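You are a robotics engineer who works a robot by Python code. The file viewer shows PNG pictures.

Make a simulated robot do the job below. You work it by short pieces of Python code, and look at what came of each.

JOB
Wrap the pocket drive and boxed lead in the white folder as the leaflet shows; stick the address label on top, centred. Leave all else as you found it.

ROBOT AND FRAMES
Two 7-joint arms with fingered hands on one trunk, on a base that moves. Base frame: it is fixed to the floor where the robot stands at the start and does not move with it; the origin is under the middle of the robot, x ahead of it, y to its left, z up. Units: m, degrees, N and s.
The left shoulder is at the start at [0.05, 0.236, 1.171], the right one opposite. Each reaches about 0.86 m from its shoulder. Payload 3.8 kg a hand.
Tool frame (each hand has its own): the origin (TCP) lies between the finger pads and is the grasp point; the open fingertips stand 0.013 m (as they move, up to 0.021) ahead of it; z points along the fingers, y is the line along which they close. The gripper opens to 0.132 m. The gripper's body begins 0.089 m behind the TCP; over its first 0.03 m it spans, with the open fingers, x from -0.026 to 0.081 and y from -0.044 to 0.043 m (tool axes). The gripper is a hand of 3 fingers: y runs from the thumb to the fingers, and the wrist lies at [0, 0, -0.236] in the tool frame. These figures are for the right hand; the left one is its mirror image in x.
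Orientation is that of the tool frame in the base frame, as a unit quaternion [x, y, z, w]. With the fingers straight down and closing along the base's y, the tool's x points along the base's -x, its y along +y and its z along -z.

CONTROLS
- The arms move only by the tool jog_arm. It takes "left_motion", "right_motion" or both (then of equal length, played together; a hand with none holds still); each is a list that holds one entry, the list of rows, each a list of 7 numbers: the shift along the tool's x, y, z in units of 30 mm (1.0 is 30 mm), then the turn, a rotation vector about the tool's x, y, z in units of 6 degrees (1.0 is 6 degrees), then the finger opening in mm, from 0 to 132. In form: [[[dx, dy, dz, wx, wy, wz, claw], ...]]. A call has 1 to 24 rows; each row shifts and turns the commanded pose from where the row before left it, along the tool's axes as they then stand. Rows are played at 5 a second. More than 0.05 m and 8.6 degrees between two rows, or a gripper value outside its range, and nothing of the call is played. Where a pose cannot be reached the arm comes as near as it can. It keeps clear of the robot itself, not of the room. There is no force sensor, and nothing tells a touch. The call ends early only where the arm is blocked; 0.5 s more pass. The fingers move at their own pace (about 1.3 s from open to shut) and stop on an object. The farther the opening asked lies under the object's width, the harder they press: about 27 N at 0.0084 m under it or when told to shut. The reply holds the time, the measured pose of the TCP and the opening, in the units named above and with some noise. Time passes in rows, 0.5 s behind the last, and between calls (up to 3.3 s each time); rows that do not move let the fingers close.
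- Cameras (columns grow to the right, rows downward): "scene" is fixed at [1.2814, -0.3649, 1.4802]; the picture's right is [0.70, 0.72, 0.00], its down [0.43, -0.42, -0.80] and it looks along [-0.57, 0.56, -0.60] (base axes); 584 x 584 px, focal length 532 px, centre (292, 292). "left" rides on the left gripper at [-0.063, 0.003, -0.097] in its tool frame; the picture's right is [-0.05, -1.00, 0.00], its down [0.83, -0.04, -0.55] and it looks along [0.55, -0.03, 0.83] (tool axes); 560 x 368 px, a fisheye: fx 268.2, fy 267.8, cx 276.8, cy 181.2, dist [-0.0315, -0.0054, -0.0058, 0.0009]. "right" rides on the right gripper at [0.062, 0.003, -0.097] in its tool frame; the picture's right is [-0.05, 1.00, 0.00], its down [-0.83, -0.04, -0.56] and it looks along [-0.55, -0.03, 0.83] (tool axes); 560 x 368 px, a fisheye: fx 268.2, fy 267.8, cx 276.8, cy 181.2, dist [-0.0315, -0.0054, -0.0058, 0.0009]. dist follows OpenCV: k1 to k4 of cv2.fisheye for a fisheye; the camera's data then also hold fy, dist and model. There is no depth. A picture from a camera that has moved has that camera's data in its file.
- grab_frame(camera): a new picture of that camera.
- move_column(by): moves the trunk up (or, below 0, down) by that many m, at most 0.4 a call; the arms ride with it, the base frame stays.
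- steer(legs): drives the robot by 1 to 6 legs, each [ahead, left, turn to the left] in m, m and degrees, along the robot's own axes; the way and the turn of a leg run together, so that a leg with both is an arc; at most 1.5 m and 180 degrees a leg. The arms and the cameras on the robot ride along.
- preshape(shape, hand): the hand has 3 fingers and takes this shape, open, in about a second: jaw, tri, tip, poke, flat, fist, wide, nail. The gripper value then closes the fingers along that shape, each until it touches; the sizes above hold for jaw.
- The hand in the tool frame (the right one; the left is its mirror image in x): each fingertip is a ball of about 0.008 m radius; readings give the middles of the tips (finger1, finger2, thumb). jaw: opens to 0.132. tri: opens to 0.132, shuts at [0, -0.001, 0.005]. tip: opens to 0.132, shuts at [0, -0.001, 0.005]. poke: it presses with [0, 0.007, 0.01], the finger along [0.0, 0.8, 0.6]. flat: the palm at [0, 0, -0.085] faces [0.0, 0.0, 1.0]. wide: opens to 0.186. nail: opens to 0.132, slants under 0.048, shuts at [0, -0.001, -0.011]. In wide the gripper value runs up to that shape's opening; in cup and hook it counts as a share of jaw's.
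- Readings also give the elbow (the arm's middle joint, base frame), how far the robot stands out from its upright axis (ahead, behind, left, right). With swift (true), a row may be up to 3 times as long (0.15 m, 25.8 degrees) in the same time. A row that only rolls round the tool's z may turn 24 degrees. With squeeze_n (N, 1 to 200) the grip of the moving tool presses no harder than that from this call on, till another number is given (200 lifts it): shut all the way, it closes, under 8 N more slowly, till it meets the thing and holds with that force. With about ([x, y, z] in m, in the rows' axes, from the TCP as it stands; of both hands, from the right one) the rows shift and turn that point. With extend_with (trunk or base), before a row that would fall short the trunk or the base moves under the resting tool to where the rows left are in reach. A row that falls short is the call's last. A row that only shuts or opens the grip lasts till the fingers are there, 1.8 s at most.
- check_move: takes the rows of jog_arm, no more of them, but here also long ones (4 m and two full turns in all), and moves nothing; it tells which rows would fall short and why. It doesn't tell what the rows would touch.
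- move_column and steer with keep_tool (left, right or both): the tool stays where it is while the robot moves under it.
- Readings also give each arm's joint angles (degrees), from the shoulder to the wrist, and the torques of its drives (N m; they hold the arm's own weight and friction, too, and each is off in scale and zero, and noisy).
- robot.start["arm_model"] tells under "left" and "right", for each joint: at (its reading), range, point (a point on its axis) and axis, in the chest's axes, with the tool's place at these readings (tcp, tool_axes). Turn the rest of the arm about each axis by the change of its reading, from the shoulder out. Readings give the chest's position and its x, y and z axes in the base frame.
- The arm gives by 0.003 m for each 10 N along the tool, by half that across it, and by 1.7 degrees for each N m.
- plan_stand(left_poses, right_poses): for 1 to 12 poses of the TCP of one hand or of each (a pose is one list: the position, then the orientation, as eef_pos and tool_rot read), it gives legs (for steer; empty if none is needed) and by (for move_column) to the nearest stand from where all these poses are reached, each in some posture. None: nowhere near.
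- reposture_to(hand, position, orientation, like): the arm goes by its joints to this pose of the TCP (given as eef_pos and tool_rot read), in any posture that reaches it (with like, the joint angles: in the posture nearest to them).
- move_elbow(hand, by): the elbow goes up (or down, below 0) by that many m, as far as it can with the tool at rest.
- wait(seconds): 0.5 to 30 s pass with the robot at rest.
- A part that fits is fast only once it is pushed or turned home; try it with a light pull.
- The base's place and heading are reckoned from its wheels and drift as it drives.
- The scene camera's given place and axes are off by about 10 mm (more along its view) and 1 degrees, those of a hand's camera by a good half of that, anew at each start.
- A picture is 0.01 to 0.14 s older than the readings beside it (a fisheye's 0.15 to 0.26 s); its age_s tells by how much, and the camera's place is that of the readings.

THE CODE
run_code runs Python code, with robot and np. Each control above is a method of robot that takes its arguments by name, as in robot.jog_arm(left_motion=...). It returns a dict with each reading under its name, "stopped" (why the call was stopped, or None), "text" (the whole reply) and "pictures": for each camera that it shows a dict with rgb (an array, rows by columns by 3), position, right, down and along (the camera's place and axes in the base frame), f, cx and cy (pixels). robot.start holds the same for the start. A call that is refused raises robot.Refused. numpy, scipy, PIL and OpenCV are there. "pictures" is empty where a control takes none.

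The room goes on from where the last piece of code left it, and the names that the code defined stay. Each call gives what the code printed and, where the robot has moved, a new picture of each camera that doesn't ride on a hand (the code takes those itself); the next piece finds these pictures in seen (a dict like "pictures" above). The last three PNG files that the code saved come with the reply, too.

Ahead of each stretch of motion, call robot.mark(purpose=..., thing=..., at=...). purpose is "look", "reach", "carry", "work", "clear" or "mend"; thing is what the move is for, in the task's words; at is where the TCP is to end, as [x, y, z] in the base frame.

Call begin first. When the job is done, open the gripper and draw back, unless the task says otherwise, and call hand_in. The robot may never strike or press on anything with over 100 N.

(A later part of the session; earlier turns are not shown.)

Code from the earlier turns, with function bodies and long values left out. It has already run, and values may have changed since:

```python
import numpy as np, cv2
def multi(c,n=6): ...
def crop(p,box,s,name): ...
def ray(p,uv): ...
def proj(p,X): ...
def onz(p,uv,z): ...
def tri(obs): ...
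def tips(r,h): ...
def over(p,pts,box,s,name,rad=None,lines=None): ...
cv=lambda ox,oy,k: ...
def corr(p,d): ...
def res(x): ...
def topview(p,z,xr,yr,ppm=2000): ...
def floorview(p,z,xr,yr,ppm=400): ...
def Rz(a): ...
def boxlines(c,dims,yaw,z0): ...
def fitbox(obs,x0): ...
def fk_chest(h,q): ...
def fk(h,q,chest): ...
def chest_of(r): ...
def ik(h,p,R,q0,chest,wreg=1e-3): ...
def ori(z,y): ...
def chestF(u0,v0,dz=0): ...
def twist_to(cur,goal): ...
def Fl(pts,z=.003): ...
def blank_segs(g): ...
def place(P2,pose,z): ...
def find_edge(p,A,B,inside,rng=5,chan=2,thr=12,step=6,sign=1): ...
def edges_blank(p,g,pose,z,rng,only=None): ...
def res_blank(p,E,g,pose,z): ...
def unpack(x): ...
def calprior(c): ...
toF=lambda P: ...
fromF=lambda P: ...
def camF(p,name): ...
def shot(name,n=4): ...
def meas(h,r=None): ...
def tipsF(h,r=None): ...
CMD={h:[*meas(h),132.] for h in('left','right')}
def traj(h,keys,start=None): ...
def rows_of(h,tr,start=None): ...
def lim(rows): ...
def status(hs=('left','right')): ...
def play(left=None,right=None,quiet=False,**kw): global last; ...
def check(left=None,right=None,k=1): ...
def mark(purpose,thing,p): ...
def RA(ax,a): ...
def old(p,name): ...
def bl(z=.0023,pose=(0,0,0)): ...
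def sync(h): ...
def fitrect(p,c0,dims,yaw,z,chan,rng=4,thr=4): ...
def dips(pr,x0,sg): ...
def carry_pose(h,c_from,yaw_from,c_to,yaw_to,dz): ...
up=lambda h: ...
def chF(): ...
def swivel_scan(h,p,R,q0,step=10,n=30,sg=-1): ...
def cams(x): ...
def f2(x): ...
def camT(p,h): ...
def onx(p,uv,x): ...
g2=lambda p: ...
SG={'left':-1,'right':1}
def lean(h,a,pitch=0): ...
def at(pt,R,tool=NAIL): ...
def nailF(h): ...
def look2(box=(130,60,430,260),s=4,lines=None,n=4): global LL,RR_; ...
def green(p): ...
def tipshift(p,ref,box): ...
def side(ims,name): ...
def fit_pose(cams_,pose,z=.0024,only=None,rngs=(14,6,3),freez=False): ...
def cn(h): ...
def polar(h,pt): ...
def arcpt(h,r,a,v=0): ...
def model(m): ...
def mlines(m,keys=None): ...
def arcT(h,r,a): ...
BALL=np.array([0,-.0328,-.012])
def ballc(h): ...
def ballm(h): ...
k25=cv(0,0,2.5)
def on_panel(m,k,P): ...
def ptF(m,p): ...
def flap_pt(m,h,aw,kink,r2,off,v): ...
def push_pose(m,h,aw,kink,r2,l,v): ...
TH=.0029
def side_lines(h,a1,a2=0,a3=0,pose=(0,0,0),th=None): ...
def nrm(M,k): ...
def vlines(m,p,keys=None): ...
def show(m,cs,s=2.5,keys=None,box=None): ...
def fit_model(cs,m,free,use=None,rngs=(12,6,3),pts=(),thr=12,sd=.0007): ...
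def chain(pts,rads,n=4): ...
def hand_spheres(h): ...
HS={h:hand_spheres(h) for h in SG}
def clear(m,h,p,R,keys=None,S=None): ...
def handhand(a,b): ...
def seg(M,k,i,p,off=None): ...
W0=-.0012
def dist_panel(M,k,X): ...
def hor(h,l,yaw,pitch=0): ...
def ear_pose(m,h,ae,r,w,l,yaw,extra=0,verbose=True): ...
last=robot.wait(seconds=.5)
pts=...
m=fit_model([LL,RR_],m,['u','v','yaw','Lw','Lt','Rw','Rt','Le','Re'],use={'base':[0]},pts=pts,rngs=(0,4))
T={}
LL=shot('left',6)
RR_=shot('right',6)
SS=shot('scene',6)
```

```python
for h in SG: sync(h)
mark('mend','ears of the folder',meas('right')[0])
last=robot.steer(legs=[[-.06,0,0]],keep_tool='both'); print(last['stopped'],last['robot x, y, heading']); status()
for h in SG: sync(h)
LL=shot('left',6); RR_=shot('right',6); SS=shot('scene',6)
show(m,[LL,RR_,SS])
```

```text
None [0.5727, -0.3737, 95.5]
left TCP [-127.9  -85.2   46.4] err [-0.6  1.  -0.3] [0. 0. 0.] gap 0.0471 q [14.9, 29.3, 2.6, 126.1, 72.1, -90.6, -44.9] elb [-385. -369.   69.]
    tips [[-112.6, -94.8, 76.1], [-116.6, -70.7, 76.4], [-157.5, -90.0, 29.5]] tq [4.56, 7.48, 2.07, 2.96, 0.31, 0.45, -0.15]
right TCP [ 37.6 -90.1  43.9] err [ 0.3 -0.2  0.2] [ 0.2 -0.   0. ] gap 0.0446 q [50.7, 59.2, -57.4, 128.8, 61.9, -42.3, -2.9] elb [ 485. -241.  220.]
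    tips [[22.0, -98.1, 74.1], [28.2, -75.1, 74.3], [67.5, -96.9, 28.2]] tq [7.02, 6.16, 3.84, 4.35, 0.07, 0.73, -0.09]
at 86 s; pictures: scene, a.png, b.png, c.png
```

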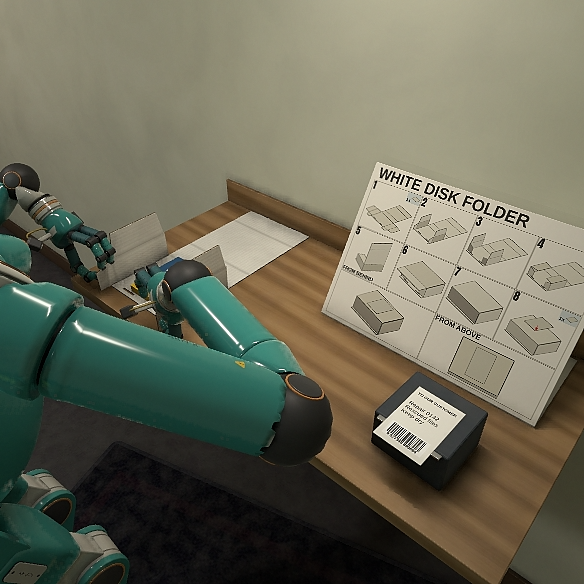

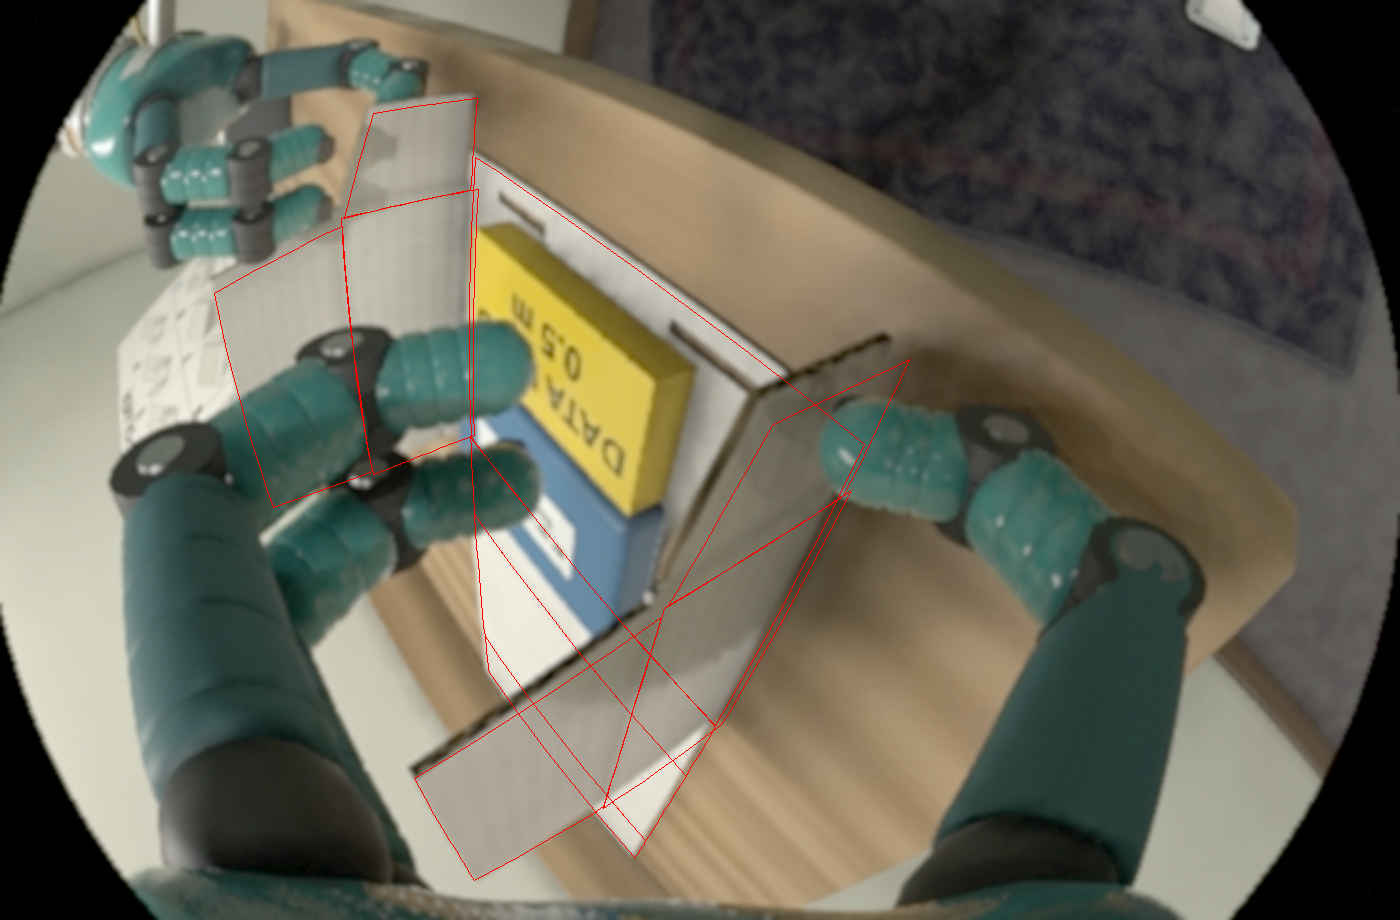

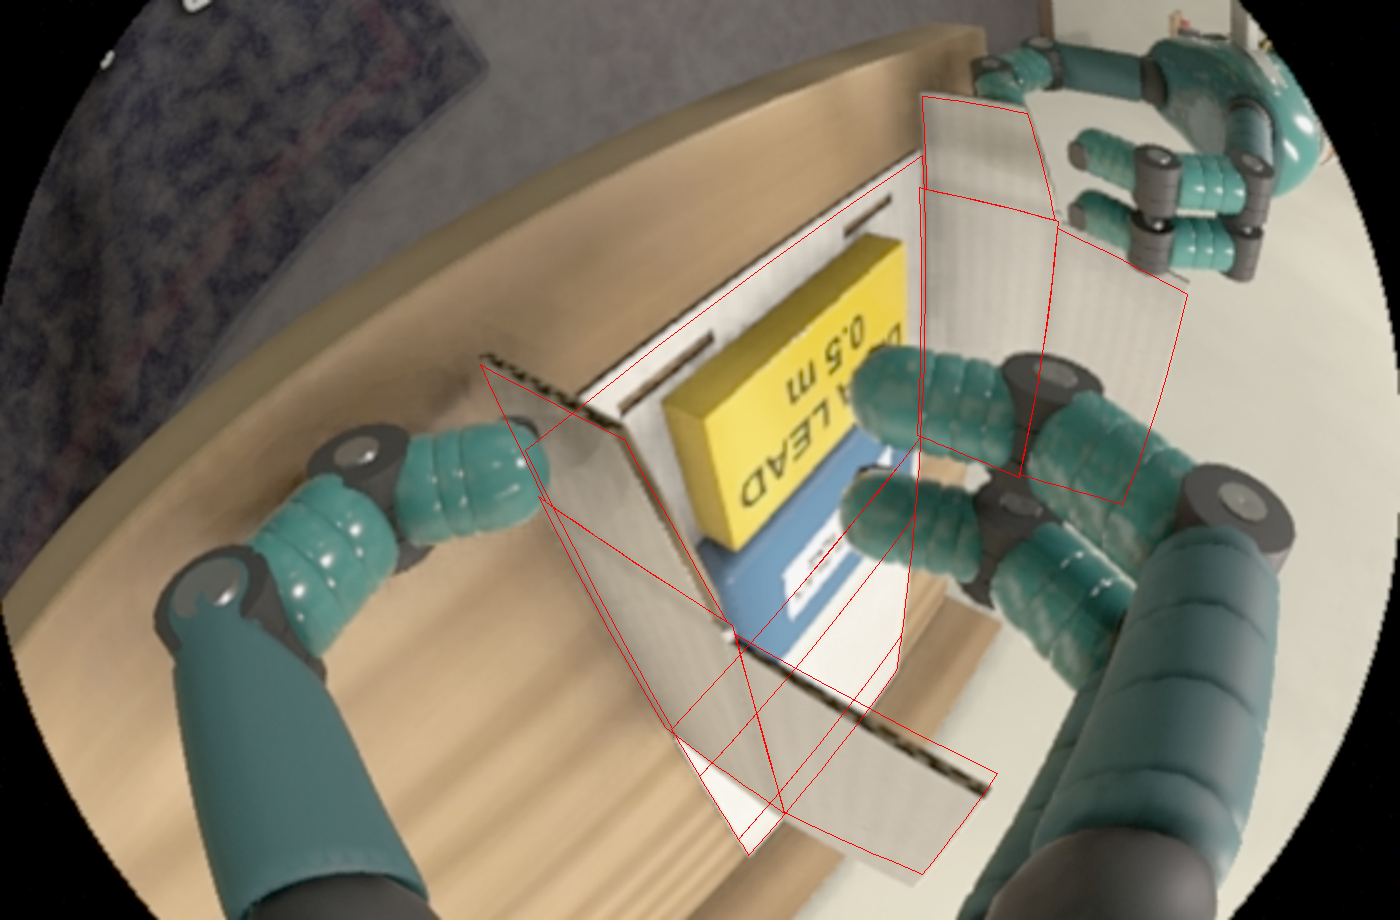

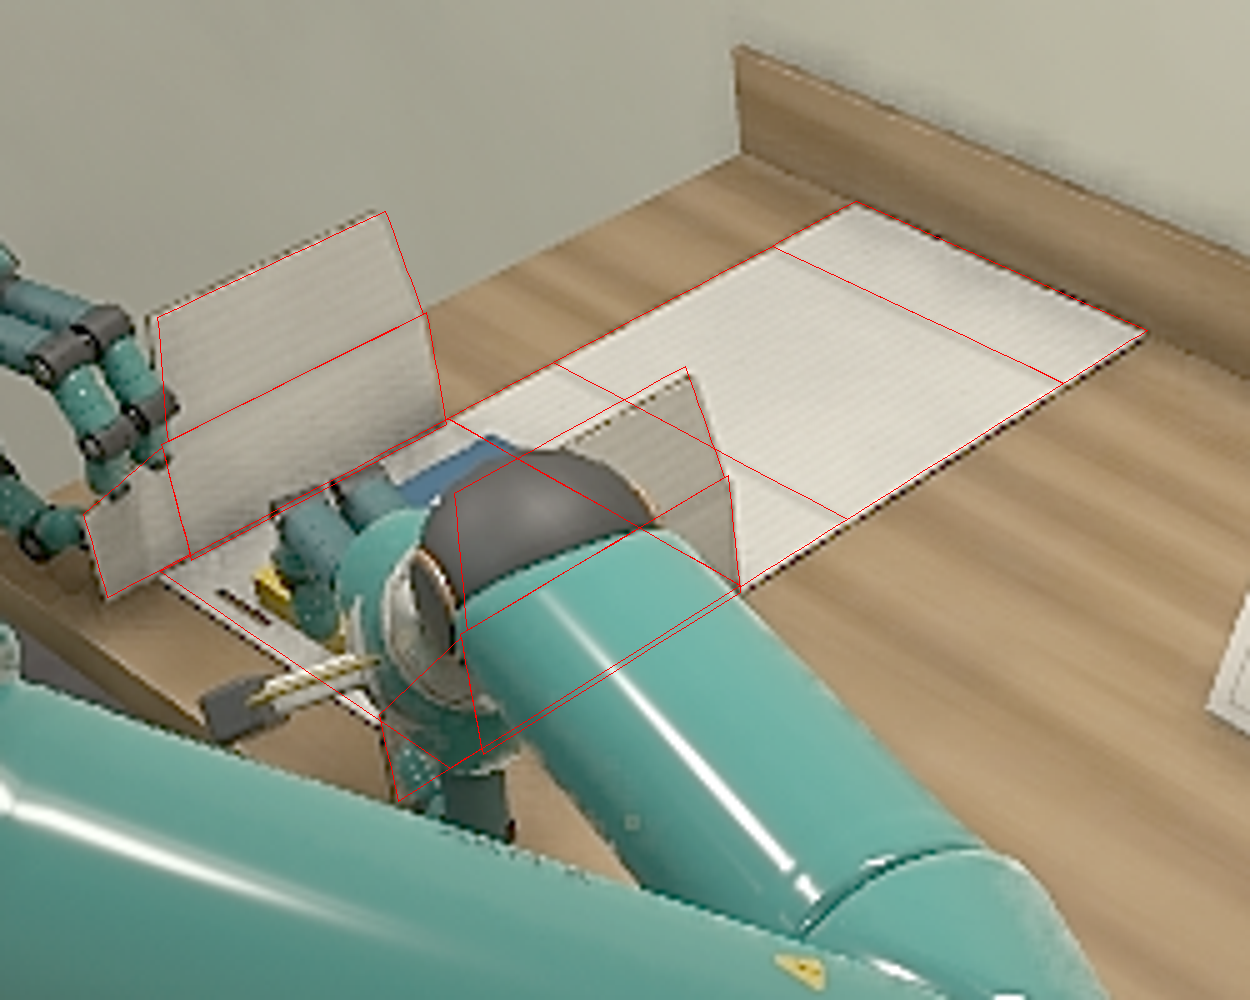

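```python
pts=[(0,'Le',2,k25(762,397)),(0,'Le',1,k25(892,344)),(0,'Lt',1,k25(418,778)),(0,'Lt',2,k25(470,878)),(0,'Re',2,k25(372,108)),(0,'Re',1,k25(476,95)),
(1,'Re',2,k25(614,431)),(1,'Re',1,k25(478,362)),(1,'Rt',1,k25(984,798)),(1,'Rt',2,k25(913,885)),(1,'Le',1,k25(920,94)),(1,'Le',2,k25(1028,110)),(1,'Lt',1,k25(1188,285))]
m=fit_model([LL,RR_],m,['u','v','yaw','Lw','Lt','Rw','Rt','Le','Re'],use={'base':[0]},pts=pts,rngs=(0,4,3))
def hand_spheres(h,gap=46):
    d=(46-gap)/2
    S=chain([(0,-33+d,-12),(0,-51.7+d,-19.5),(0,-60+.7*d,-53+.15*d),(0,-28,-98)],[8,9.5,11,11])
    for x in(12,-12): S+=chain([(x,30-d,-11),(x,51.6-d,-21),(x,62.7-.7*d,-55+.15*d),(x,28,-98)],[7.5,9,10.5,10.5])
    S+=[np.array([0,y,z,28.]) for y in(-18,0,18) for z in(-117,-140)]+[np.array([0,0,z,33.]) for z in(-165,-195)]+[np.array([0,0,-236,40.])]
    S+=[np.array([66,3,-104,20.]),np.array([45,3,-125,10.])]
    S=np.array(S)/1000
    if h=='left': S[:,0]*=-1
    return S
def setgap(g):
    global HS,BALL
    HS={h:hand_spheres(h,g) for h in SG}; BALL=HS['right'][0,:3].copy()
def dist_box(X,c,half):
    q=np.abs(X-c)-half; return np.linalg.norm(np.maximum(q,0),axis=1)+np.minimum(q.max(1),0)
def contents(m,h,p,R):
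    X=(p+HS[h][:,:3]@R.T-[m['u'],m['v'],0])@Rz(m['yaw'])
    return round(1000*float(min((dist_box(X,[0,.03,.009],[.06,.039,.009])-HS[h][:,3]).min(),(dist_box(X,[0,-.037,.007],[.0532,.0266,.007])-HS[h][:,3]).min())),1)
def ear_pose(m,h,ae,r,w,l,yaw,pitch,extra=0,verbose=True):
    k='L' if h=='left' else 'R'; mm=dict(m); mm[k+'e']=ae; s=SG[h]; a=np.radians(ae); R=hor(h,l,yaw,pitch); M=model(mm)
    f=lambda o:at(ptF(m,[s*(.0967-r*np.sin(a)+o*np.cos(a)),-.0672-r*np.cos(a)-o*np.sin(a),w]),R,BALL)
    for off in np.arange(.009,.03,.0002):
        p=f(off); X=p+HS[h][:,:3]@R.T; dd=dist_panel(M,k+'e',X)-HS[h][:,3]
        if dd.min()>=0: break
    p=f(off+extra)
    if verbose:
        mt=dict(mm); mt[k+'w']+=12
        q,e1,e2=ik(h,p,R,np.array(last[h+'_joint angles']),chF())
        print(h,ae,'off',round(off*1000,1),clear(mm,h,p,R,[k+'e',k+'w',k+'t','base']),'tilted',clear(mt,h,p,R,[k+'t'])[k+'t'],'cont',contents(m,h,p,R),'j4',round(q[3]),round(e1))
    return p,R
setgap(22)
EAR=[(0,.034,.0095,20,0,22,.009),(25,.034,.0095,20,0,24,0),(45,.034,.010,21,0,28,0),(65,.034,.013,27,4,33,0),(90,.033,.019,36,12,38,0),(112,.033,.023,42,22,40,0),(133,.033,.025,45,32,40,0)]
P={h:[ear_pose(m,h,*e) for e in EAR] for h in SG}
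print([handhand(a,b) for a,b in zip(P['left'],P['right'])])
```

```text
{'u': -47.9, 'v': 8.3, 'yaw': -1.1, 'Lw': 87.3, 'Lt': 7.6, 'Rw': 88.3, 'Rt': -1.1, 'Le': 11.3, 'Re': -5.8} n 103 res 0.06 [-0.8 -0.3  0.3  0.8  0.3 -0. ]
left 0 off 10.0 {'Le': (9.0, 0), 'Lw': (25.3, 24), 'Lt': (41.0, 24), 'base': (21.0, 24), 'desk': (0.6, 4)} tilted (35.7, 26) cont 34.1 j4 138 0
left 25 off 10.0 {'Le': (0.1, 0), 'Lw': (26.5, 2), 'Lt': (50.4, 6), 'base': (14.5, 1), 'desk': (0.6, 4)} tilted (47.2, 24) cont 27.3 j4 139 0
left 45 off 10.0 {'Le': (0.2, 0), 'Lw': (21.8, 4), 'Lt': (44.9, 7), 'base': (10.5, 4), 'desk': (0.8, 4)} tilted (48.4, 6) cont 25.5 j4 139 0
left 65 off 9.8 {'Le': (0.1, 0), 'Lw': (14.9, 4), 'Lt': (39.2, 7), 'base': (5.1, 4), 'desk': (2.0, 4)} tilted (41.4, 6) cont 23.1 j4 139 0
left 90 off 10.0 {'Le': (0.1, 4), 'Lw': (6.8, 5), 'Lt': (31.2, 7), 'base': (5.4, 4), 'desk': (5.6, 4)} tilted (32.2, 6) cont 9.9 j4 138 0
left 112 off 15.2 {'Le': (0.1, 4), 'Lw': (4.6, 5), 'Lt': (28.2, 7), 'base': (7.9, 4), 'desk': (8.2, 4)} tilted (28.0, 6) cont 4.7 j4 137 0
left 133 off 19.0 {'Le': (0.2, 4), 'Lw': (1.5, 6), 'Lt': (25.3, 7), 'base': (9.2, 4), 'desk': (9.4, 4)} tilted (24.5, 6) cont 4.7 j4 137 0
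right 0 off 9.8 {'Re': (9.0, 0), 'Rw': (25.1, 24), 'Rt': (40.9, 25), 'base': (20.9, 0), 'desk': (0.6, 4)} tilted (35.4, 26) cont 34.0 j4 133 0
right 25 off 9.8 {'Re': (0.1, 0), 'Rw': (26.5, 2), 'Rt': (50.6, 6), 'base': (14.4, 1), 'desk': (0.6, 4)} tilted (46.6, 24) cont 27.2 j4 131 0
right 45 off 9.8 {'Re': (0.1, 0), 'Rw': (21.6, 4), 'Rt': (45.0, 7), 'base': (10.3, 4), 'desk': (0.8, 4)} tilted (48.4, 6) cont 25.3 j4 131 0
right 65 off 9.8 {'Re': (0.2, 0), 'Rw': (14.8, 4), 'Rt': (39.3, 7), 'base': (5.1, 4), 'desk': (2.0, 4)} tilted (41.4, 6) cont 23.1 j4 131 0
right 90 off 10.0 {'Re': (0.1, 4), 'Rw': (6.7, 5), 'Rt': (31.2, 7), 'base': (5.4, 4), 'desk': (5.6, 4)} tilted (32.2, 6) cont 9.9 j4 131 0
right 112 off 15.4 {'Re': (0.2, 4), 'Rw': (4.5, 5), 'Rt': (28.5, 7), 'base': (7.9, 4), 'desk': (8.2, 4)} tilted (28.2, 6) cont 4.7 j4 130 0
right 133 off 19.2 {'Re': (0.1, 4), 'Rw': (1.4, 6), 'Rt': (25.5, 7), 'base': (9.2, 4), 'desk': (9.4, 4)} tilted (24.7, 6) cont 4.7 j4 127 0
[96.9, 48.3, 27.2, 15.7, 8.9, 0.8, -8.7]
at 86 s; pictures: none, as the robot has not moved
```

```python
_model=model
def model(m):
    o=_model(m); Q=Rz(m['yaw']); o['slots']=np.array([[-.069,-.0707,W0],[-.0335,-.0707,W0],[.0335,-.0707,W0],[.069,-.0707,W0]])@Q.T+[m['u'],m['v'],0]; return o
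_seg=seg
def seg(M,k,i,p,off=None):
    if k=='slots': return M[k][i]+[0,0,TH/2-.0005],None,None
    return _seg(M,k,i,p)
PAN=['Lw','Lt','Le','Rw','Rt','Re','base','back','lid','flap']
def vlines(m,p,keys=None):
    M=model(m); return [np.array([seg(M,k,i%4,p)[0] for i in range(5)]) for k in (keys or PAN)]
pts2=pts+[(0,'slots',1,k25(673,324)),(0,'slots',2,k25(546,229)),(0,'slots',3,k25(501,195)),(1,'slots',3,k25(622,412)),(1,'slots',2,k25(712,337)),(1,'slots',1,k25(846,235)),(1,'slots',0,k25(890,200))]
m.update(u=-.044,v=.01,Le=0,Re=0)
fit_model([SS],m,['u','v','yaw'],use={'back':[1],'lid':[1,3],'flap':[1,2,3],'base':[0]},rngs=(4,3),sd=1e-5)
m=fit_model([LL,RR_],m,['u','v','yaw','Lw','Lt','Rw','Rt','Le','Re'],use={'base':[0]},pts=pts2,rngs=(0,4,3),sd=.002)
show(m,[LL,RR_])
```

```text
{'u': -41.6, 'v': 7.8, 'yaw': -1.3} n 50 res 0.04 [-0.  0. -0.]
{'u': -41.5, 'v': 8.4, 'yaw': -1.3, 'Lw': 87.4, 'Lt': 0.3, 'Rw': 88.3, 'Rt': 4.9, 'Le': 2.1, 'Re': 2.6} n 119 res 0.22 [-1.5 -0.1  0.4  1.4  0.1  0.1]
at 86 s; pictures: a.png, b.png
```

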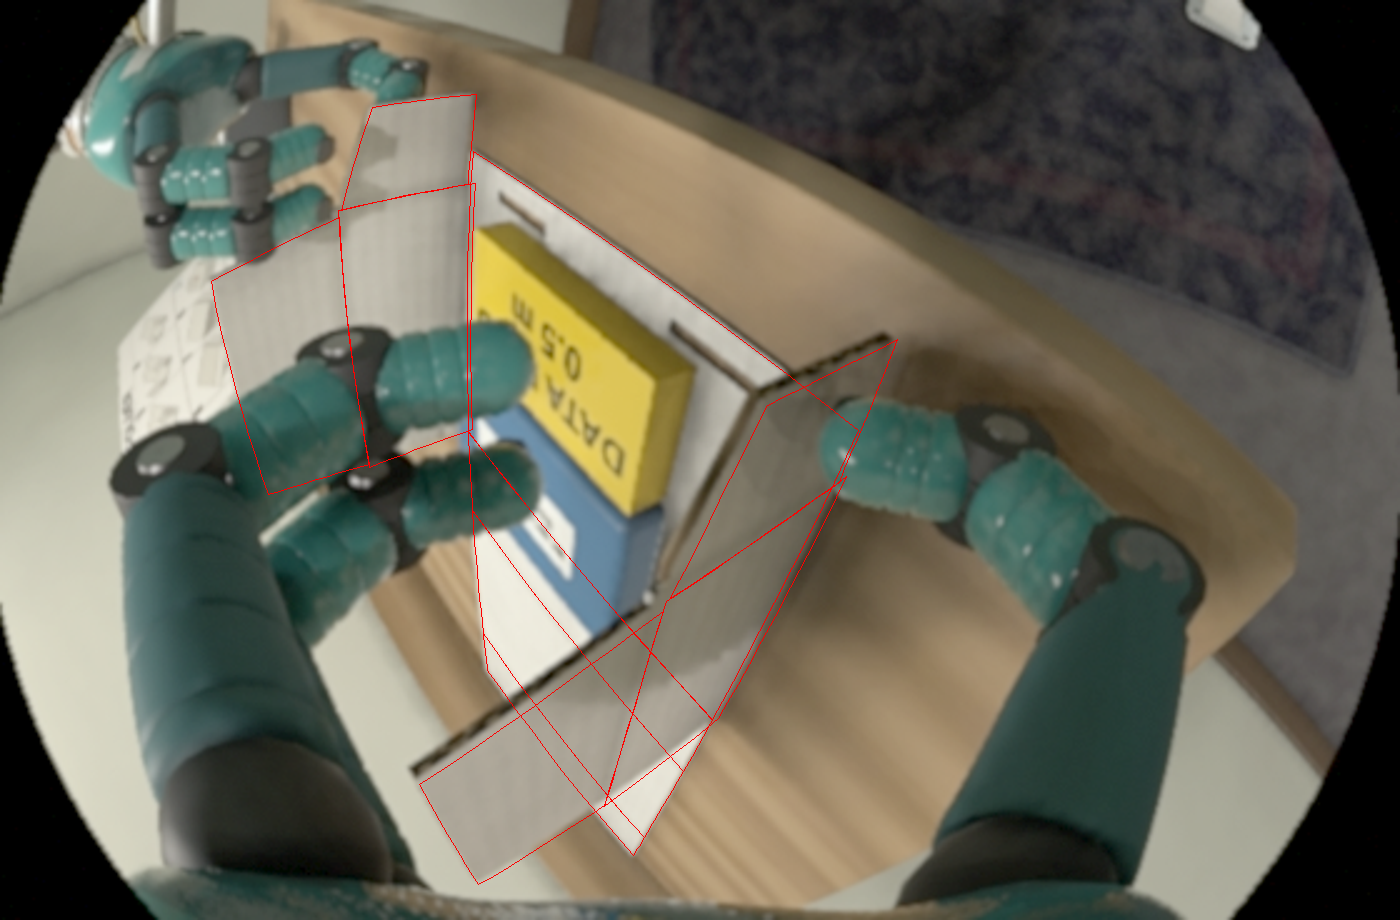

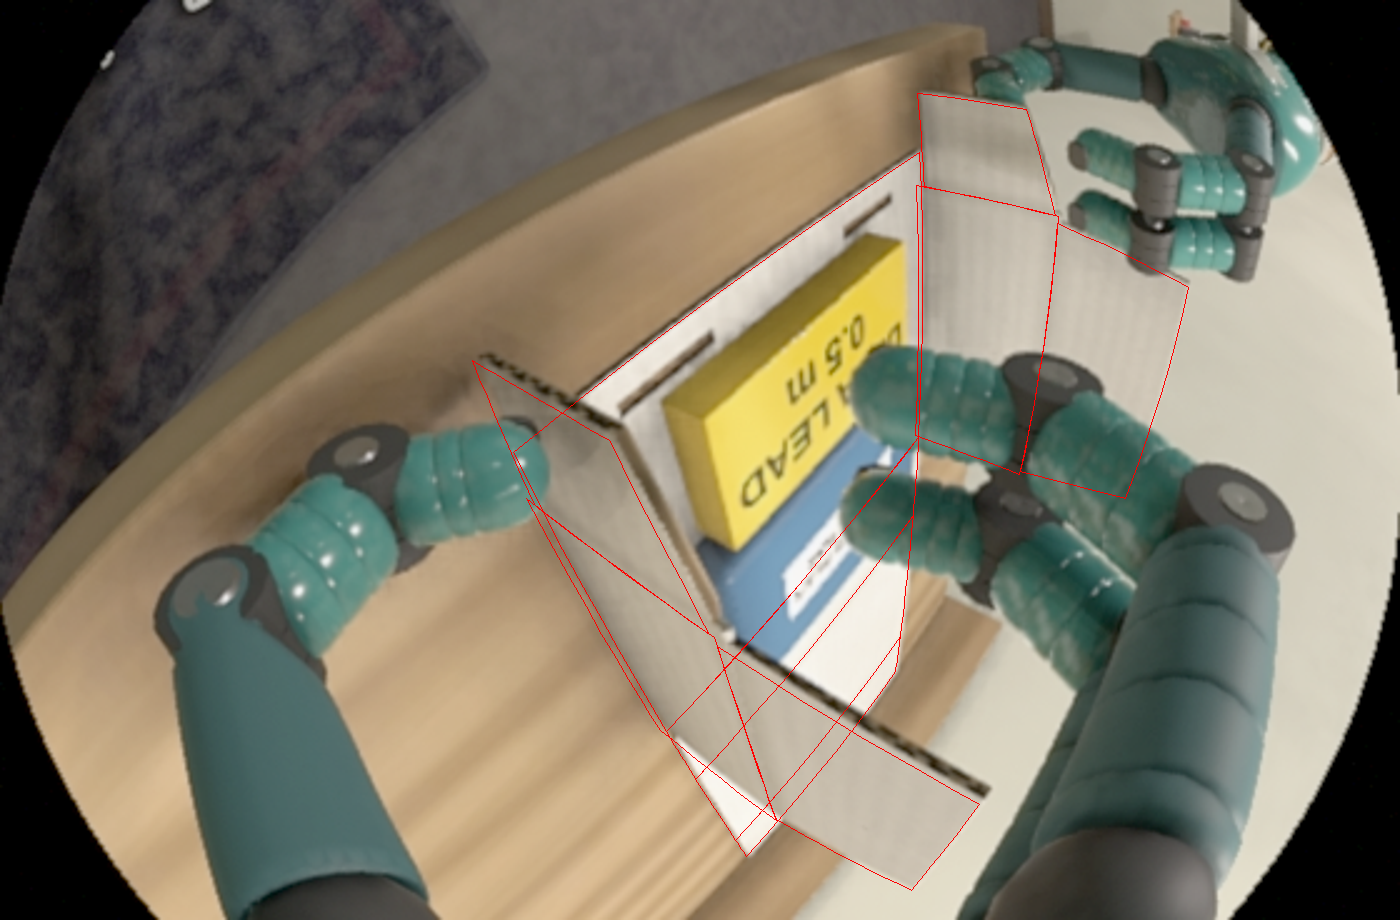

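```python
import itertools
def score(ae,w,l,y,pt,r=.033):
    h='right'; mm=dict(m,Re=ae,yaw=0,u=0,v=0); M=model(mm); Mt=model(dict(mm,Rw=98)); a=np.radians(ae); R=Rz(-y)@lean(h,l,pt)
    p=at([.0967-r*np.sin(a)+.0096*np.cos(a),-.0672-r*np.cos(a)-.0096*np.sin(a),w],R,BALL); X=p+HS[h][:,:3]@R.T; rad=HS[h][:,3]
    de=dist_panel(M,'Re',X)-rad
    wrist=p-.236*R[:,2]; ds=np.linalg.norm(np.array([-wrist[0]-.0415,wrist[1]+.008,wrist[2]])-[-.23,-.40,.37])
    return dict(ear=de[4:].min()*1000,wall=(dist_panel(M,'Rw',X)-rad).min()*1000,flap=min((dist_panel(M,'Rt',X)-rad).min(),(dist_panel(Mt,'Rt',X)-rad).min())*1000,desk=(X[:,2]-rad).min()*1000,cont=contents(mm,h,p,R),mid=(X[:,0]-rad).min()*1000,sh=ds*1000)
for gap in (22,10):
  setgap(gap)
  for ae,ws in ((65,[.013]),(90,[.018,.024]),(112,[.024,.028]),(133,[.024,.028])):
    best=[]
    for w,l,y,pt in itertools.product(ws,range(20,61,5),range(0,66,8),range(0,46,9)):
        d=score(ae,w,l,y,pt); sc_=min(d['ear']*4+2,d['wall']*1.5,d['flap']*.7,d['desk']*3,d['cont']*1.5,d['mid']*1.2,(d['sh']-262)*.6)
        best.append((round(sc_,1),w,l,y,pt,{k:round(float(v),1) for k,v in d.items()}))
    best.sort(key=lambda b:-b[0]); print(gap,ae); [print('   ',b) for b in best[:3]]
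```

```text
22 65
    (np.float64(7.5), 0.013, 25, 0, 27, {'ear': 6.5, 'wall': 13.1, 'flap': 35.3, 'desk': 2.5, 'cont': 21.6, 'mid': 9.5, 'sh': 281.6})
    (np.float64(7.3), 0.013, 25, 0, 18, {'ear': 6.7, 'wall': 13.3, 'flap': 30.2, 'desk': 2.4, 'cont': 18.8, 'mid': 9.5, 'sh': 299.6})
    (np.float64(7.2), 0.013, 25, 0, 9, {'ear': 6.8, 'wall': 13.5, 'flap': 22.6, 'desk': 2.4, 'cont': 15.9, 'mid': 9.5, 'sh': 323.8})
22 90
    (np.float64(14.8), 0.024, 50, 24, 18, {'ear': 3.2, 'wall': 9.9, 'flap': 29.4, 'desk': 5.5, 'cont': 11.6, 'mid': 14.2, 'sh': 294.4})
    (np.float64(13.5), 0.024, 55, 32, 27, {'ear': 3.3, 'wall': 11.3, 'flap': 34.3, 'desk': 4.7, 'cont': 11.6, 'mid': 12.6, 'sh': 284.4})
    (np.float64(12.6), 0.024, 45, 24, 18, {'ear': 3.9, 'wall': 10.6, 'flap': 29.9, 'desk': 7.0, 'cont': 11.6, 'mid': 10.5, 'sh': 288.5})
22 112
    (np.float64(12.1), 0.028, 60, 56, 18, {'ear': 4.5, 'wall': 12.5, 'flap': 18.9, 'desk': 6.7, 'cont': 8.4, 'mid': 11.2, 'sh': 282.1})
    (np.float64(11.3), 0.028, 60, 48, 18, {'ear': 2.3, 'wall': 9.1, 'flap': 19.4, 'desk': 6.7, 'cont': 8.6, 'mid': 16.9, 'sh': 285.4})
    (np.float64(10.6), 0.028, 55, 48, 18, {'ear': 3.2, 'wall': 9.8, 'flap': 19.9, 'desk': 8.0, 'cont': 8.8, 'mid': 14.1, 'sh': 279.7})
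22 133
    (np.float64(3.9), 0.028, 30, 48, 9, {'ear': 0.5, 'wall': 3.2, 'flap': 7.4, 'desk': 15.7, 'cont': 11.0, 'mid': 3.8, 'sh': 311.3})
    (np.float64(3.2), 0.024, 30, 48, 9, {'ear': 0.4, 'wall': 3.1, 'flap': 4.6, 'desk': 11.7, 'cont': 8.3, 'mid': 3.8, 'sh': 313.1})
    (np.float64(2.8), 0.028, 50, 56, 18, {'ear': 0.2, 'wall': 4.7, 'flap': 11.4, 'desk': 9.5, 'cont': 11.0, 'mid': 4.9, 'sh': 284.0})
10 65
    (np.float64(12.4), 0.013, 20, 0, 9, {'ear': 7.1, 'wall': 13.7, 'flap': 22.2, 'desk': 4.1, 'cont': 10.6, 'mid': 13.0, 'sh': 323.5})
    (np.float64(12.4), 0.013, 20, 0, 18, {'ear': 7.2, 'wall': 13.8, 'flap': 30.0, 'desk': 4.1, 'cont': 12.9, 'mid': 13.0, 'sh': 299.0})
    (11.6, 0.013, 20, 8, 9, {'ear': 7.9, 'wall': 16.5, 'flap': 25.6, 'desk': 4.1, 'cont': 7.7, 'mid': 10.5, 'sh': 317.2})
10 90
    (np.float64(14.6), 0.024, 40, 24, 18, {'ear': 4.2, 'wall': 11.2, 'flap': 28.0, 'desk': 8.5, 'cont': 11.6, 'mid': 16.5, 'sh': 286.3})
    (np.float64(13.8), 0.024, 35, 24, 18, {'ear': 5.3, 'wall': 11.8, 'flap': 29.1, 'desk': 10.1, 'cont': 11.6, 'mid': 12.1, 'sh': 285.1})
    (np.float64(13.4), 0.024, 45, 24, 18, {'ear': 2.9, 'wall': 10.5, 'flap': 27.4, 'desk': 7.0, 'cont': 11.6, 'mid': 19.4, 'sh': 290.4})
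10 112
    (np.float64(12.1), 0.028, 60, 56, 27, {'ear': 2.7, 'wall': 10.7, 'flap': 24.7, 'desk': 7.4, 'cont': 8.8, 'mid': 10.1, 'sh': 287.9})
    (np.float64(11.6), 0.028, 40, 40, 18, {'ear': 3.0, 'wall': 8.3, 'flap': 18.6, 'desk': 12.5, 'cont': 8.8, 'mid': 11.9, 'sh': 281.4})
    (np.float64(11.1), 0.028, 45, 40, 18, {'ear': 2.3, 'wall': 7.5, 'flap': 18.3, 'desk': 11.0, 'cont': 8.8, 'mid': 16.4, 'sh': 280.7})
10 133
    (np.float64(4.2), 0.028, 60, 64, 18, {'ear': 1.1, 'wall': 6.7, 'flap': 9.5, 'desk': 6.7, 'cont': 10.6, 'mid': 3.5, 'sh': 291.5})
    (np.float64(4.0), 0.024, 45, 56, 18, {'ear': 0.8, 'wall': 5.0, 'flap': 9.5, 'desk': 7.0, 'cont': 8.3, 'mid': 3.3, 'sh': 288.2})
    (np.float64(4.0), 0.028, 45, 56, 18, {'ear': 0.9, 'wall': 5.1, 'flap': 9.1, 'desk': 11.0, 'cont': 11.0, 'mid': 3.3, 'sh': 285.7})
at 86 s; pictures: none, as the robot has not moved
```

```python
setgap(22)
EAR=[(0,.034,.0085,20,0,15,.008),(15,.034,.0085,20,0,15,0),(32,.034,.0085,20,0,15,0),(50,.034,.0100,22,2,15,0),(68,.034,.015,31,9,15,0),(90,.033,.023,47,25,15,0),(112,.033,.027,56,45,13,0),(131,.033,.028,58,58,10,0)]
P={h:[ear_pose(m,h,*e,verbose=(h=='right')) for e in EAR] for h in SG}
print([handhand(a,b) for a,b in zip(P['left'],P['right'])])
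T={}
for h in SG:
    T[h]=traj(h,[(7,*P[h][0],22),(10,*P[h][1],22),(12,*P[h][2],22),(15,*P[h][3],22)])
    k='L' if h=='left' else 'R'
    print([min(v[0] for v in clear(m,h,p,R,[k+'e',k+'w',k+'t'],hand_spheres(h,c)).values()) for p,R,c in T[h][:8]],[clear(m,h,p,R,[k+'e'],hand_spheres(h,c))[k+'e'][0] for p,R,c in T[h][:8]])
check(T['left'],T['right'])
```

```text
right 0 off 9.8 {'Re': (8.1, 0), 'Rw': (24.1, 24), 'Rt': (40.8, 25), 'base': (18.4, 24), 'desk': (-0.4, 4)} tilted (34.4, 27) cont 31.0 j4 130 0
right 15 off 9.8 {'Re': (0.1, 0), 'Rw': (27.3, 1), 'Rt': (47.2, 38), 'base': (14.7, 0), 'desk': (-0.4, 4)} tilted (43.4, 25) cont 25.4 j4 129 0
right 32 off 9.8 {'Re': (0.1, 0), 'Rw': (25.2, 3), 'Rt': (44.4, 38), 'base': (12.8, 2), 'desk': (-0.4, 4)} tilted (46.4, 35) cont 23.3 j4 127 0
right 50 off 9.8 {'Re': (0.1, 0), 'Rw': (20.6, 4), 'Rt': (37.9, 9), 'base': (9.0, 4), 'desk': (0.5, 4)} tilted (42.9, 40) cont 19.2 j4 126 0
right 68 off 9.8 {'Re': (0.2, 0), 'Rw': (15.6, 4), 'Rt': (33.8, 9), 'base': (5.7, 4), 'desk': (2.4, 4)} tilted (35.6, 35) cont 18.9 j4 127 0
right 90 off 9.6 {'Re': (0.1, 0), 'Rw': (11.0, 5), 'Rt': (34.0, 35), 'base': (5.0, 4), 'desk': (5.2, 4)} tilted (23.1, 33) cont 11.1 j4 130 0
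right 112 off 9.2 {'Re': (0.1, 0), 'Rw': (8.8, 5), 'Rt': (25.4, 34), 'base': (6.2, 4), 'desk': (6.5, 4)} tilted (9.6, 33) cont 8.1 j4 130 0
right 131 off 9.0 {'Re': (0.1, 0), 'Rw': (6.3, 5), 'Rt': (15.4, 34), 'base': (6.5, 4), 'desk': (6.8, 4)} tilted (-2.5, 33) cont 10.5 j4 129 0
[94.9, 60.6, 39.8, 22.2, 19.5, 25.6, 35.9, 30.4]
[9.6, 9.0, 6.9, 4.5, 2.2, 0.4, -0.4, -0.4] [9.6, 10.6, 11.0, 10.8, 10.2, 9.6, 9.3, 6.1]
[7.6, 7.1, 5.5, 3.6, 1.8, 0.3, -0.4, -0.4] [7.6, 9.0, 10.0, 10.3, 10.1, 9.7, 9.6, 6.3]
left 15 (np.float64(8.3), np.float64(6.2))
right 15 (np.float64(7.9), np.float64(6.3))
every row is in reach
left fingertips at the last pose, as now bent (base frame): [[0.452, -0.038, 0.826], [0.449, -0.015, 0.832], [0.391, -0.029, 0.807]]
right fingertips at the last pose, as now bent (base frame): [[0.508, -0.031, 0.828], [0.506, -0.008, 0.834], [0.565, -0.009, 0.809]]
at 86 s; pictures: scene
```

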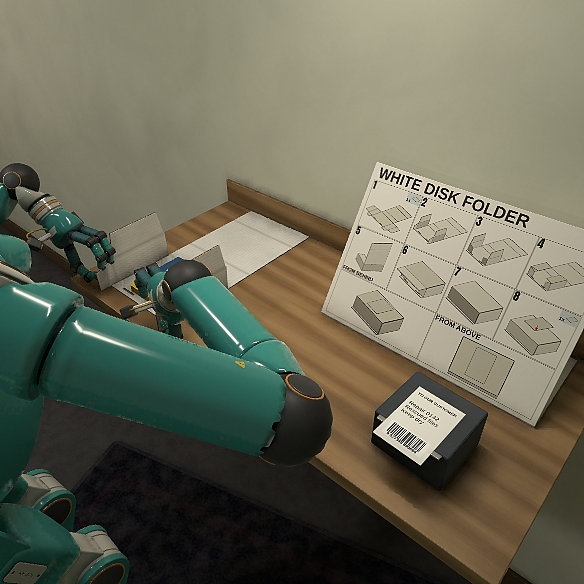

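```python
mark('work','ears of the folder',T['right'][-1][0])
ok=play(T['left'],T['right']); print(last['left_fingertips'],last['right_fingertips'])
m.update(Le=50,Re=50,Lw=92,Rw=92)
LL=shot('left',6); RR_=shot('right',6); SS=shot('scene',6); show(m,[LL,RR_,SS])
```

```text
["left joints allow a turn about the tool's z of: [250.0, -240.0]", "right joints allow a turn about the tool's z of: [220.0, -290.0]"]
t 89.5 chest [   8. -445.  357.]
left TCP [-95.2 -86.8   7.3] err [ 1.4 -1.5  0.4] [0.3 0.  0.2] gap 0.0215 q [23.5, 30.6, -20.9, 133.1, 40.3, -97.0, -40.1] elb [-377. -321.   73.]
    tips [[-81.9, -102.5, 20.8], [-81.4, -79.3, 26.6], [-117.3, -88.9, 11.2]] tq [5.35, 4.35, 2.81, 3.33, 0.03, 0.8, -0.2]
right TCP [  9.7 -89.1   7.1] err [ 0.2 -1.5  0.2] [-0.1 -0.1  0.1] gap 0.0214 q [64.4, 41.5, -68.6, 126.4, 44.1, -74.6, 3.8] elb [ 393. -165.  206.]
    tips [[-5.5, -104.8, 21.0], [-3.9, -82.1, 27.0], [32.0, -91.2, 12.7]] tq [8.76, 3.66, 4.21, 3.77, -0.29, 0.52, -0.13]
[[-0.0118, 0.0185, -0.0111], [0.0121, 0.0191, -0.0103], [-0.0006, -0.019, -0.0122]] [[0.0123, 0.0198, -0.0111], [-0.0112, 0.0195, -0.0112], [-0.0006, -0.0187, -0.0136]]
at 90 s; pictures: scene, a.png, b.png, c.png
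```

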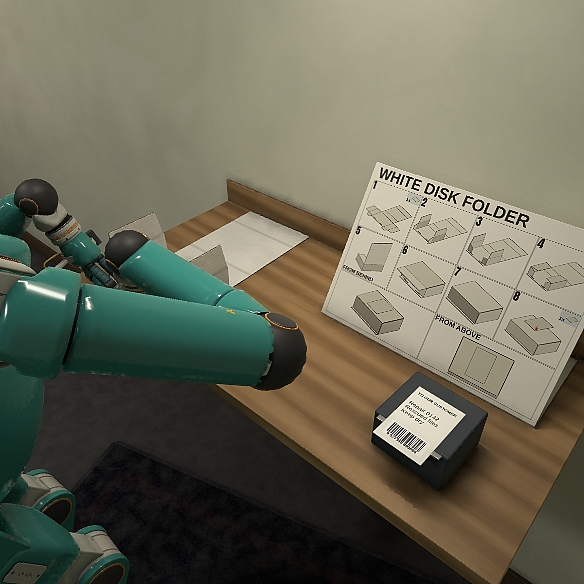

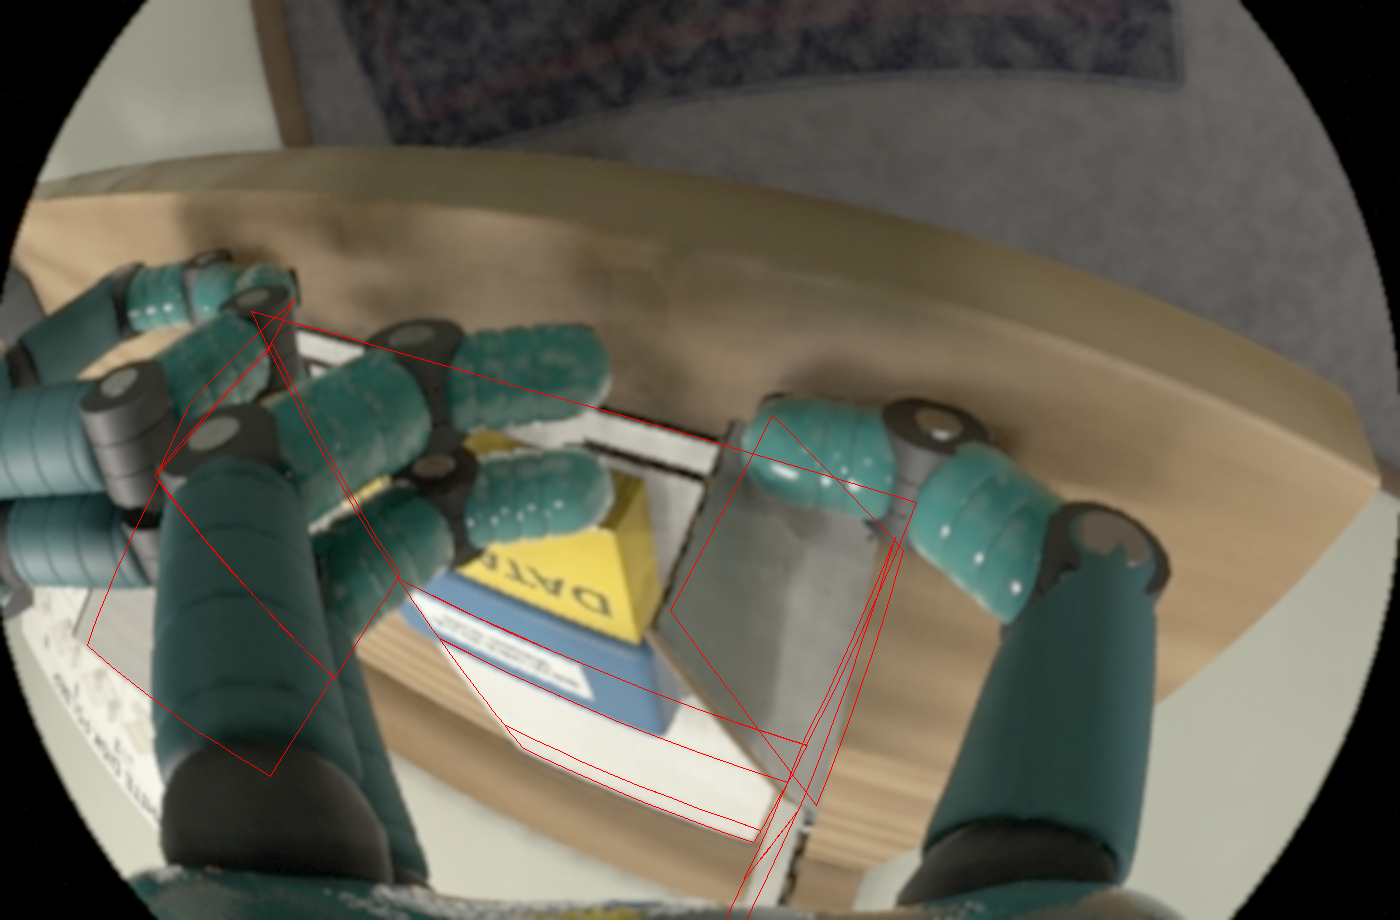

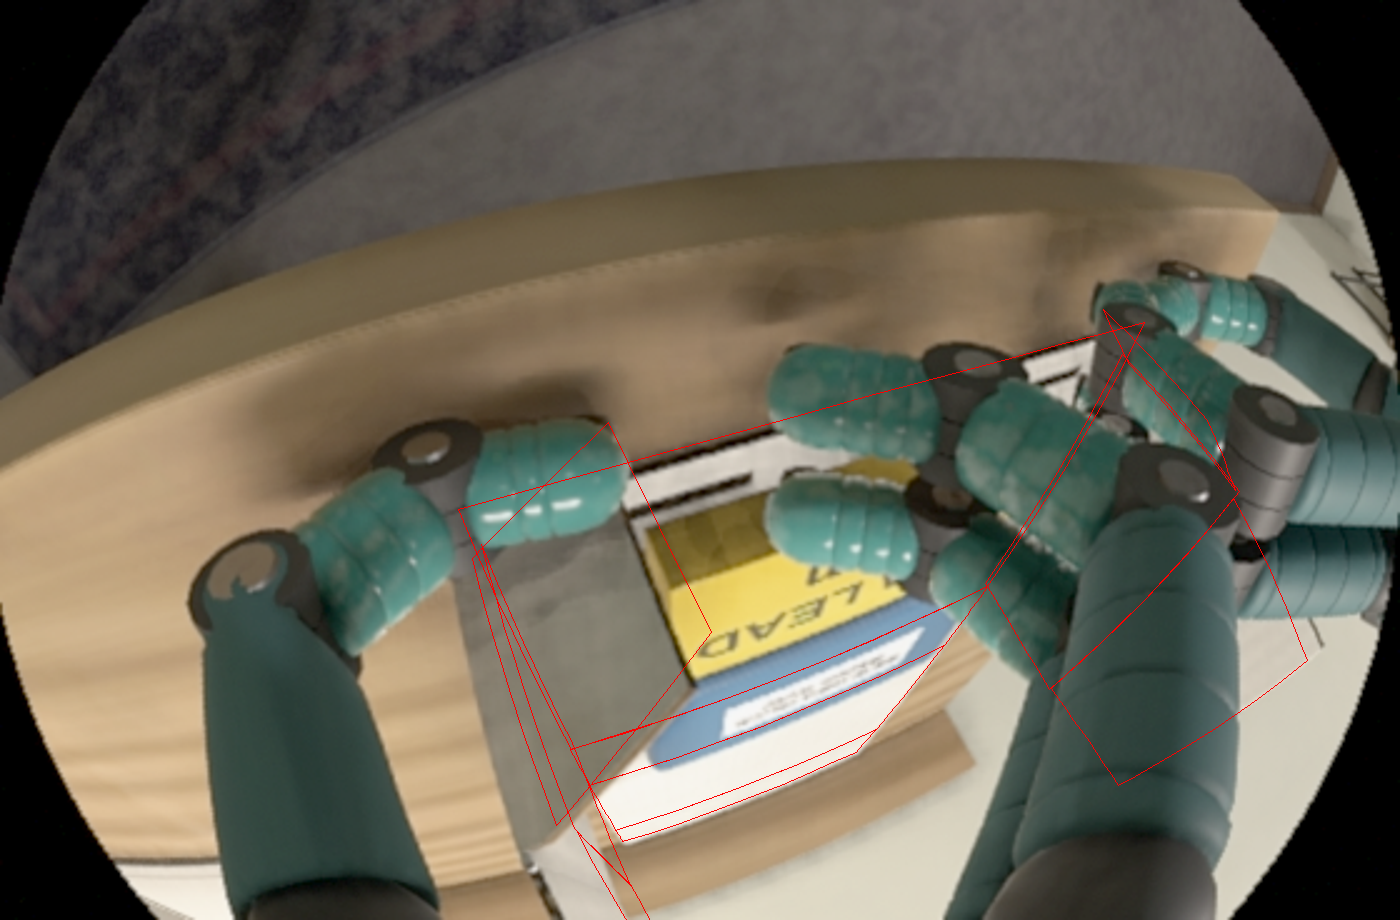

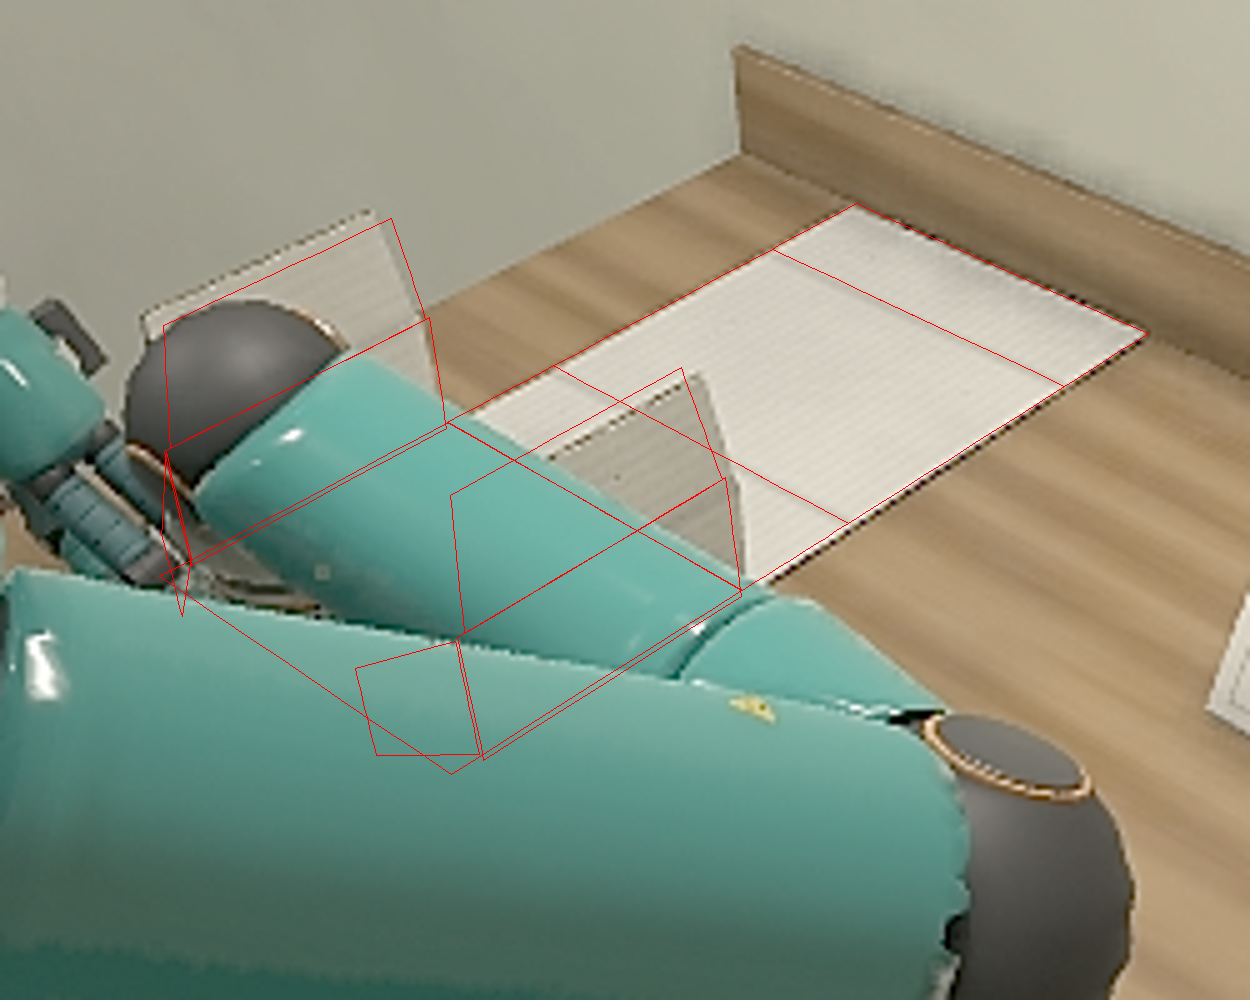

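```python
m.update(Lw=87,Rw=87)
EAR2=[(70,.0325,.014,30,9,15,0),(91,.0315,.022,46,25,15,0),(112,.032,.027,56,45,13,0),(130,.033,.028,58,58,10,0)]
P={h:[ear_pose(m,h,*e,verbose=(h=='right')) for e in EAR2] for h in SG}
T={h:traj(h,[(i,*p,22) for i,p in zip((3,7,11,15),P[h])]) for h in SG}
check(T['left'],T['right'])
mark('work','ears of the folder',T['right'][-1][0])
ok=play([t for t in T['left']],[t for t in T['right']]); print(last['left_fingertips'],last['right_fingertips'])
m.update(Le=130,Re=130)
LL=shot('left',6); RR_=shot('right',6); SS=shot('scene',6); show(m,[LL,RR_,SS])
```

```text
right 70 off 9.8 {'Re': (0.1, 0), 'Rw': (14.1, 4), 'Rt': (32.2, 9), 'base': (4.3, 4), 'desk': (1.7, 4)} tilted (34.9, 35) cont 16.7 j4 127 0
right 91 off 9.6 {'Re': (0.2, 0), 'Rw': (10.3, 5), 'Rt': (33.6, 9), 'base': (4.3, 4), 'desk': (4.5, 4)} tilted (23.6, 34) cont 11.1 j4 130 0
right 112 off 9.0 {'Re': (0.1, 0), 'Rw': (8.5, 5), 'Rt': (26.6, 34), 'base': (6.2, 4), 'desk': (6.5, 4)} tilted (10.4, 33) cont 8.7 j4 131 0
right 130 off 9.0 {'Re': (0.5, 0), 'Rw': (7.1, 5), 'Rt': (18.0, 34), 'base': (6.5, 4), 'desk': (6.8, 4)} tilted (-1.1, 33) cont 10.3 j4 129 0
left 15 (np.float64(6.0), np.float64(5.5))
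right 15 (np.float64(6.0), np.float64(5.5))
every row is in reach
left fingertips at the last pose, as now bent (base frame): [[0.433, 0.028, 0.861], [0.412, 0.038, 0.865], [0.408, 0.016, 0.832]]
right fingertips at the last pose, as now bent (base frame): [[0.512, 0.038, 0.862], [0.53, 0.052, 0.866], [0.539, 0.031, 0.833]]
["left joints allow a turn about the tool's z of: [300.0, -10.0]", "right joints allow a turn about the tool's z of: [100.0, -330.0]"]
t 92.9 chest [   8. -446.  357.]
left TCP [-94.9 -26.6  39.7] err [ 0.  -0.3  0.4] [-0.1  0.2  0.1] gap 0.0215 q [0.6, 2.5, -10.9, 135.8, 13.1, -64.8, -25.3] elb [-243. -471.   34.]
    tips [[-81.7, -34.7, 58.9], [-100.9, -21.0, 63.1], [-107.9, -42.5, 29.9]] tq [2.27, -1.16, -0.56, 4.33, -0.21, 0.88, -0.13]
right TCP [ 10.5 -30.1  39.3] err [ 0.1 -1.4  0. ] [-0.  -0.2 -0.2] gap 0.0212 q [32.4, 27.9, -54.1, 129.0, -11.3, -72.4, 36.9] elb [ 364. -301.   73.]
    tips [[-3.9, -37.3, 59.5], [16.2, -25.7, 63.4], [22.9, -47.4, 28.6]] tq [5.68, 1.36, 2.3, 5.6, -0.48, 0.29, -0.14]
[[-0.0118, 0.0185, -0.0111], [0.0121, 0.0191, -0.0103], [0.0004, -0.0194, -0.0119]] [[0.0123, 0.0198, -0.0111], [-0.0112, 0.0195, -0.0112], [0.0001, -0.0205, -0.0122]]
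at 93 s; pictures: scene, a.png, b.png, c.png
```

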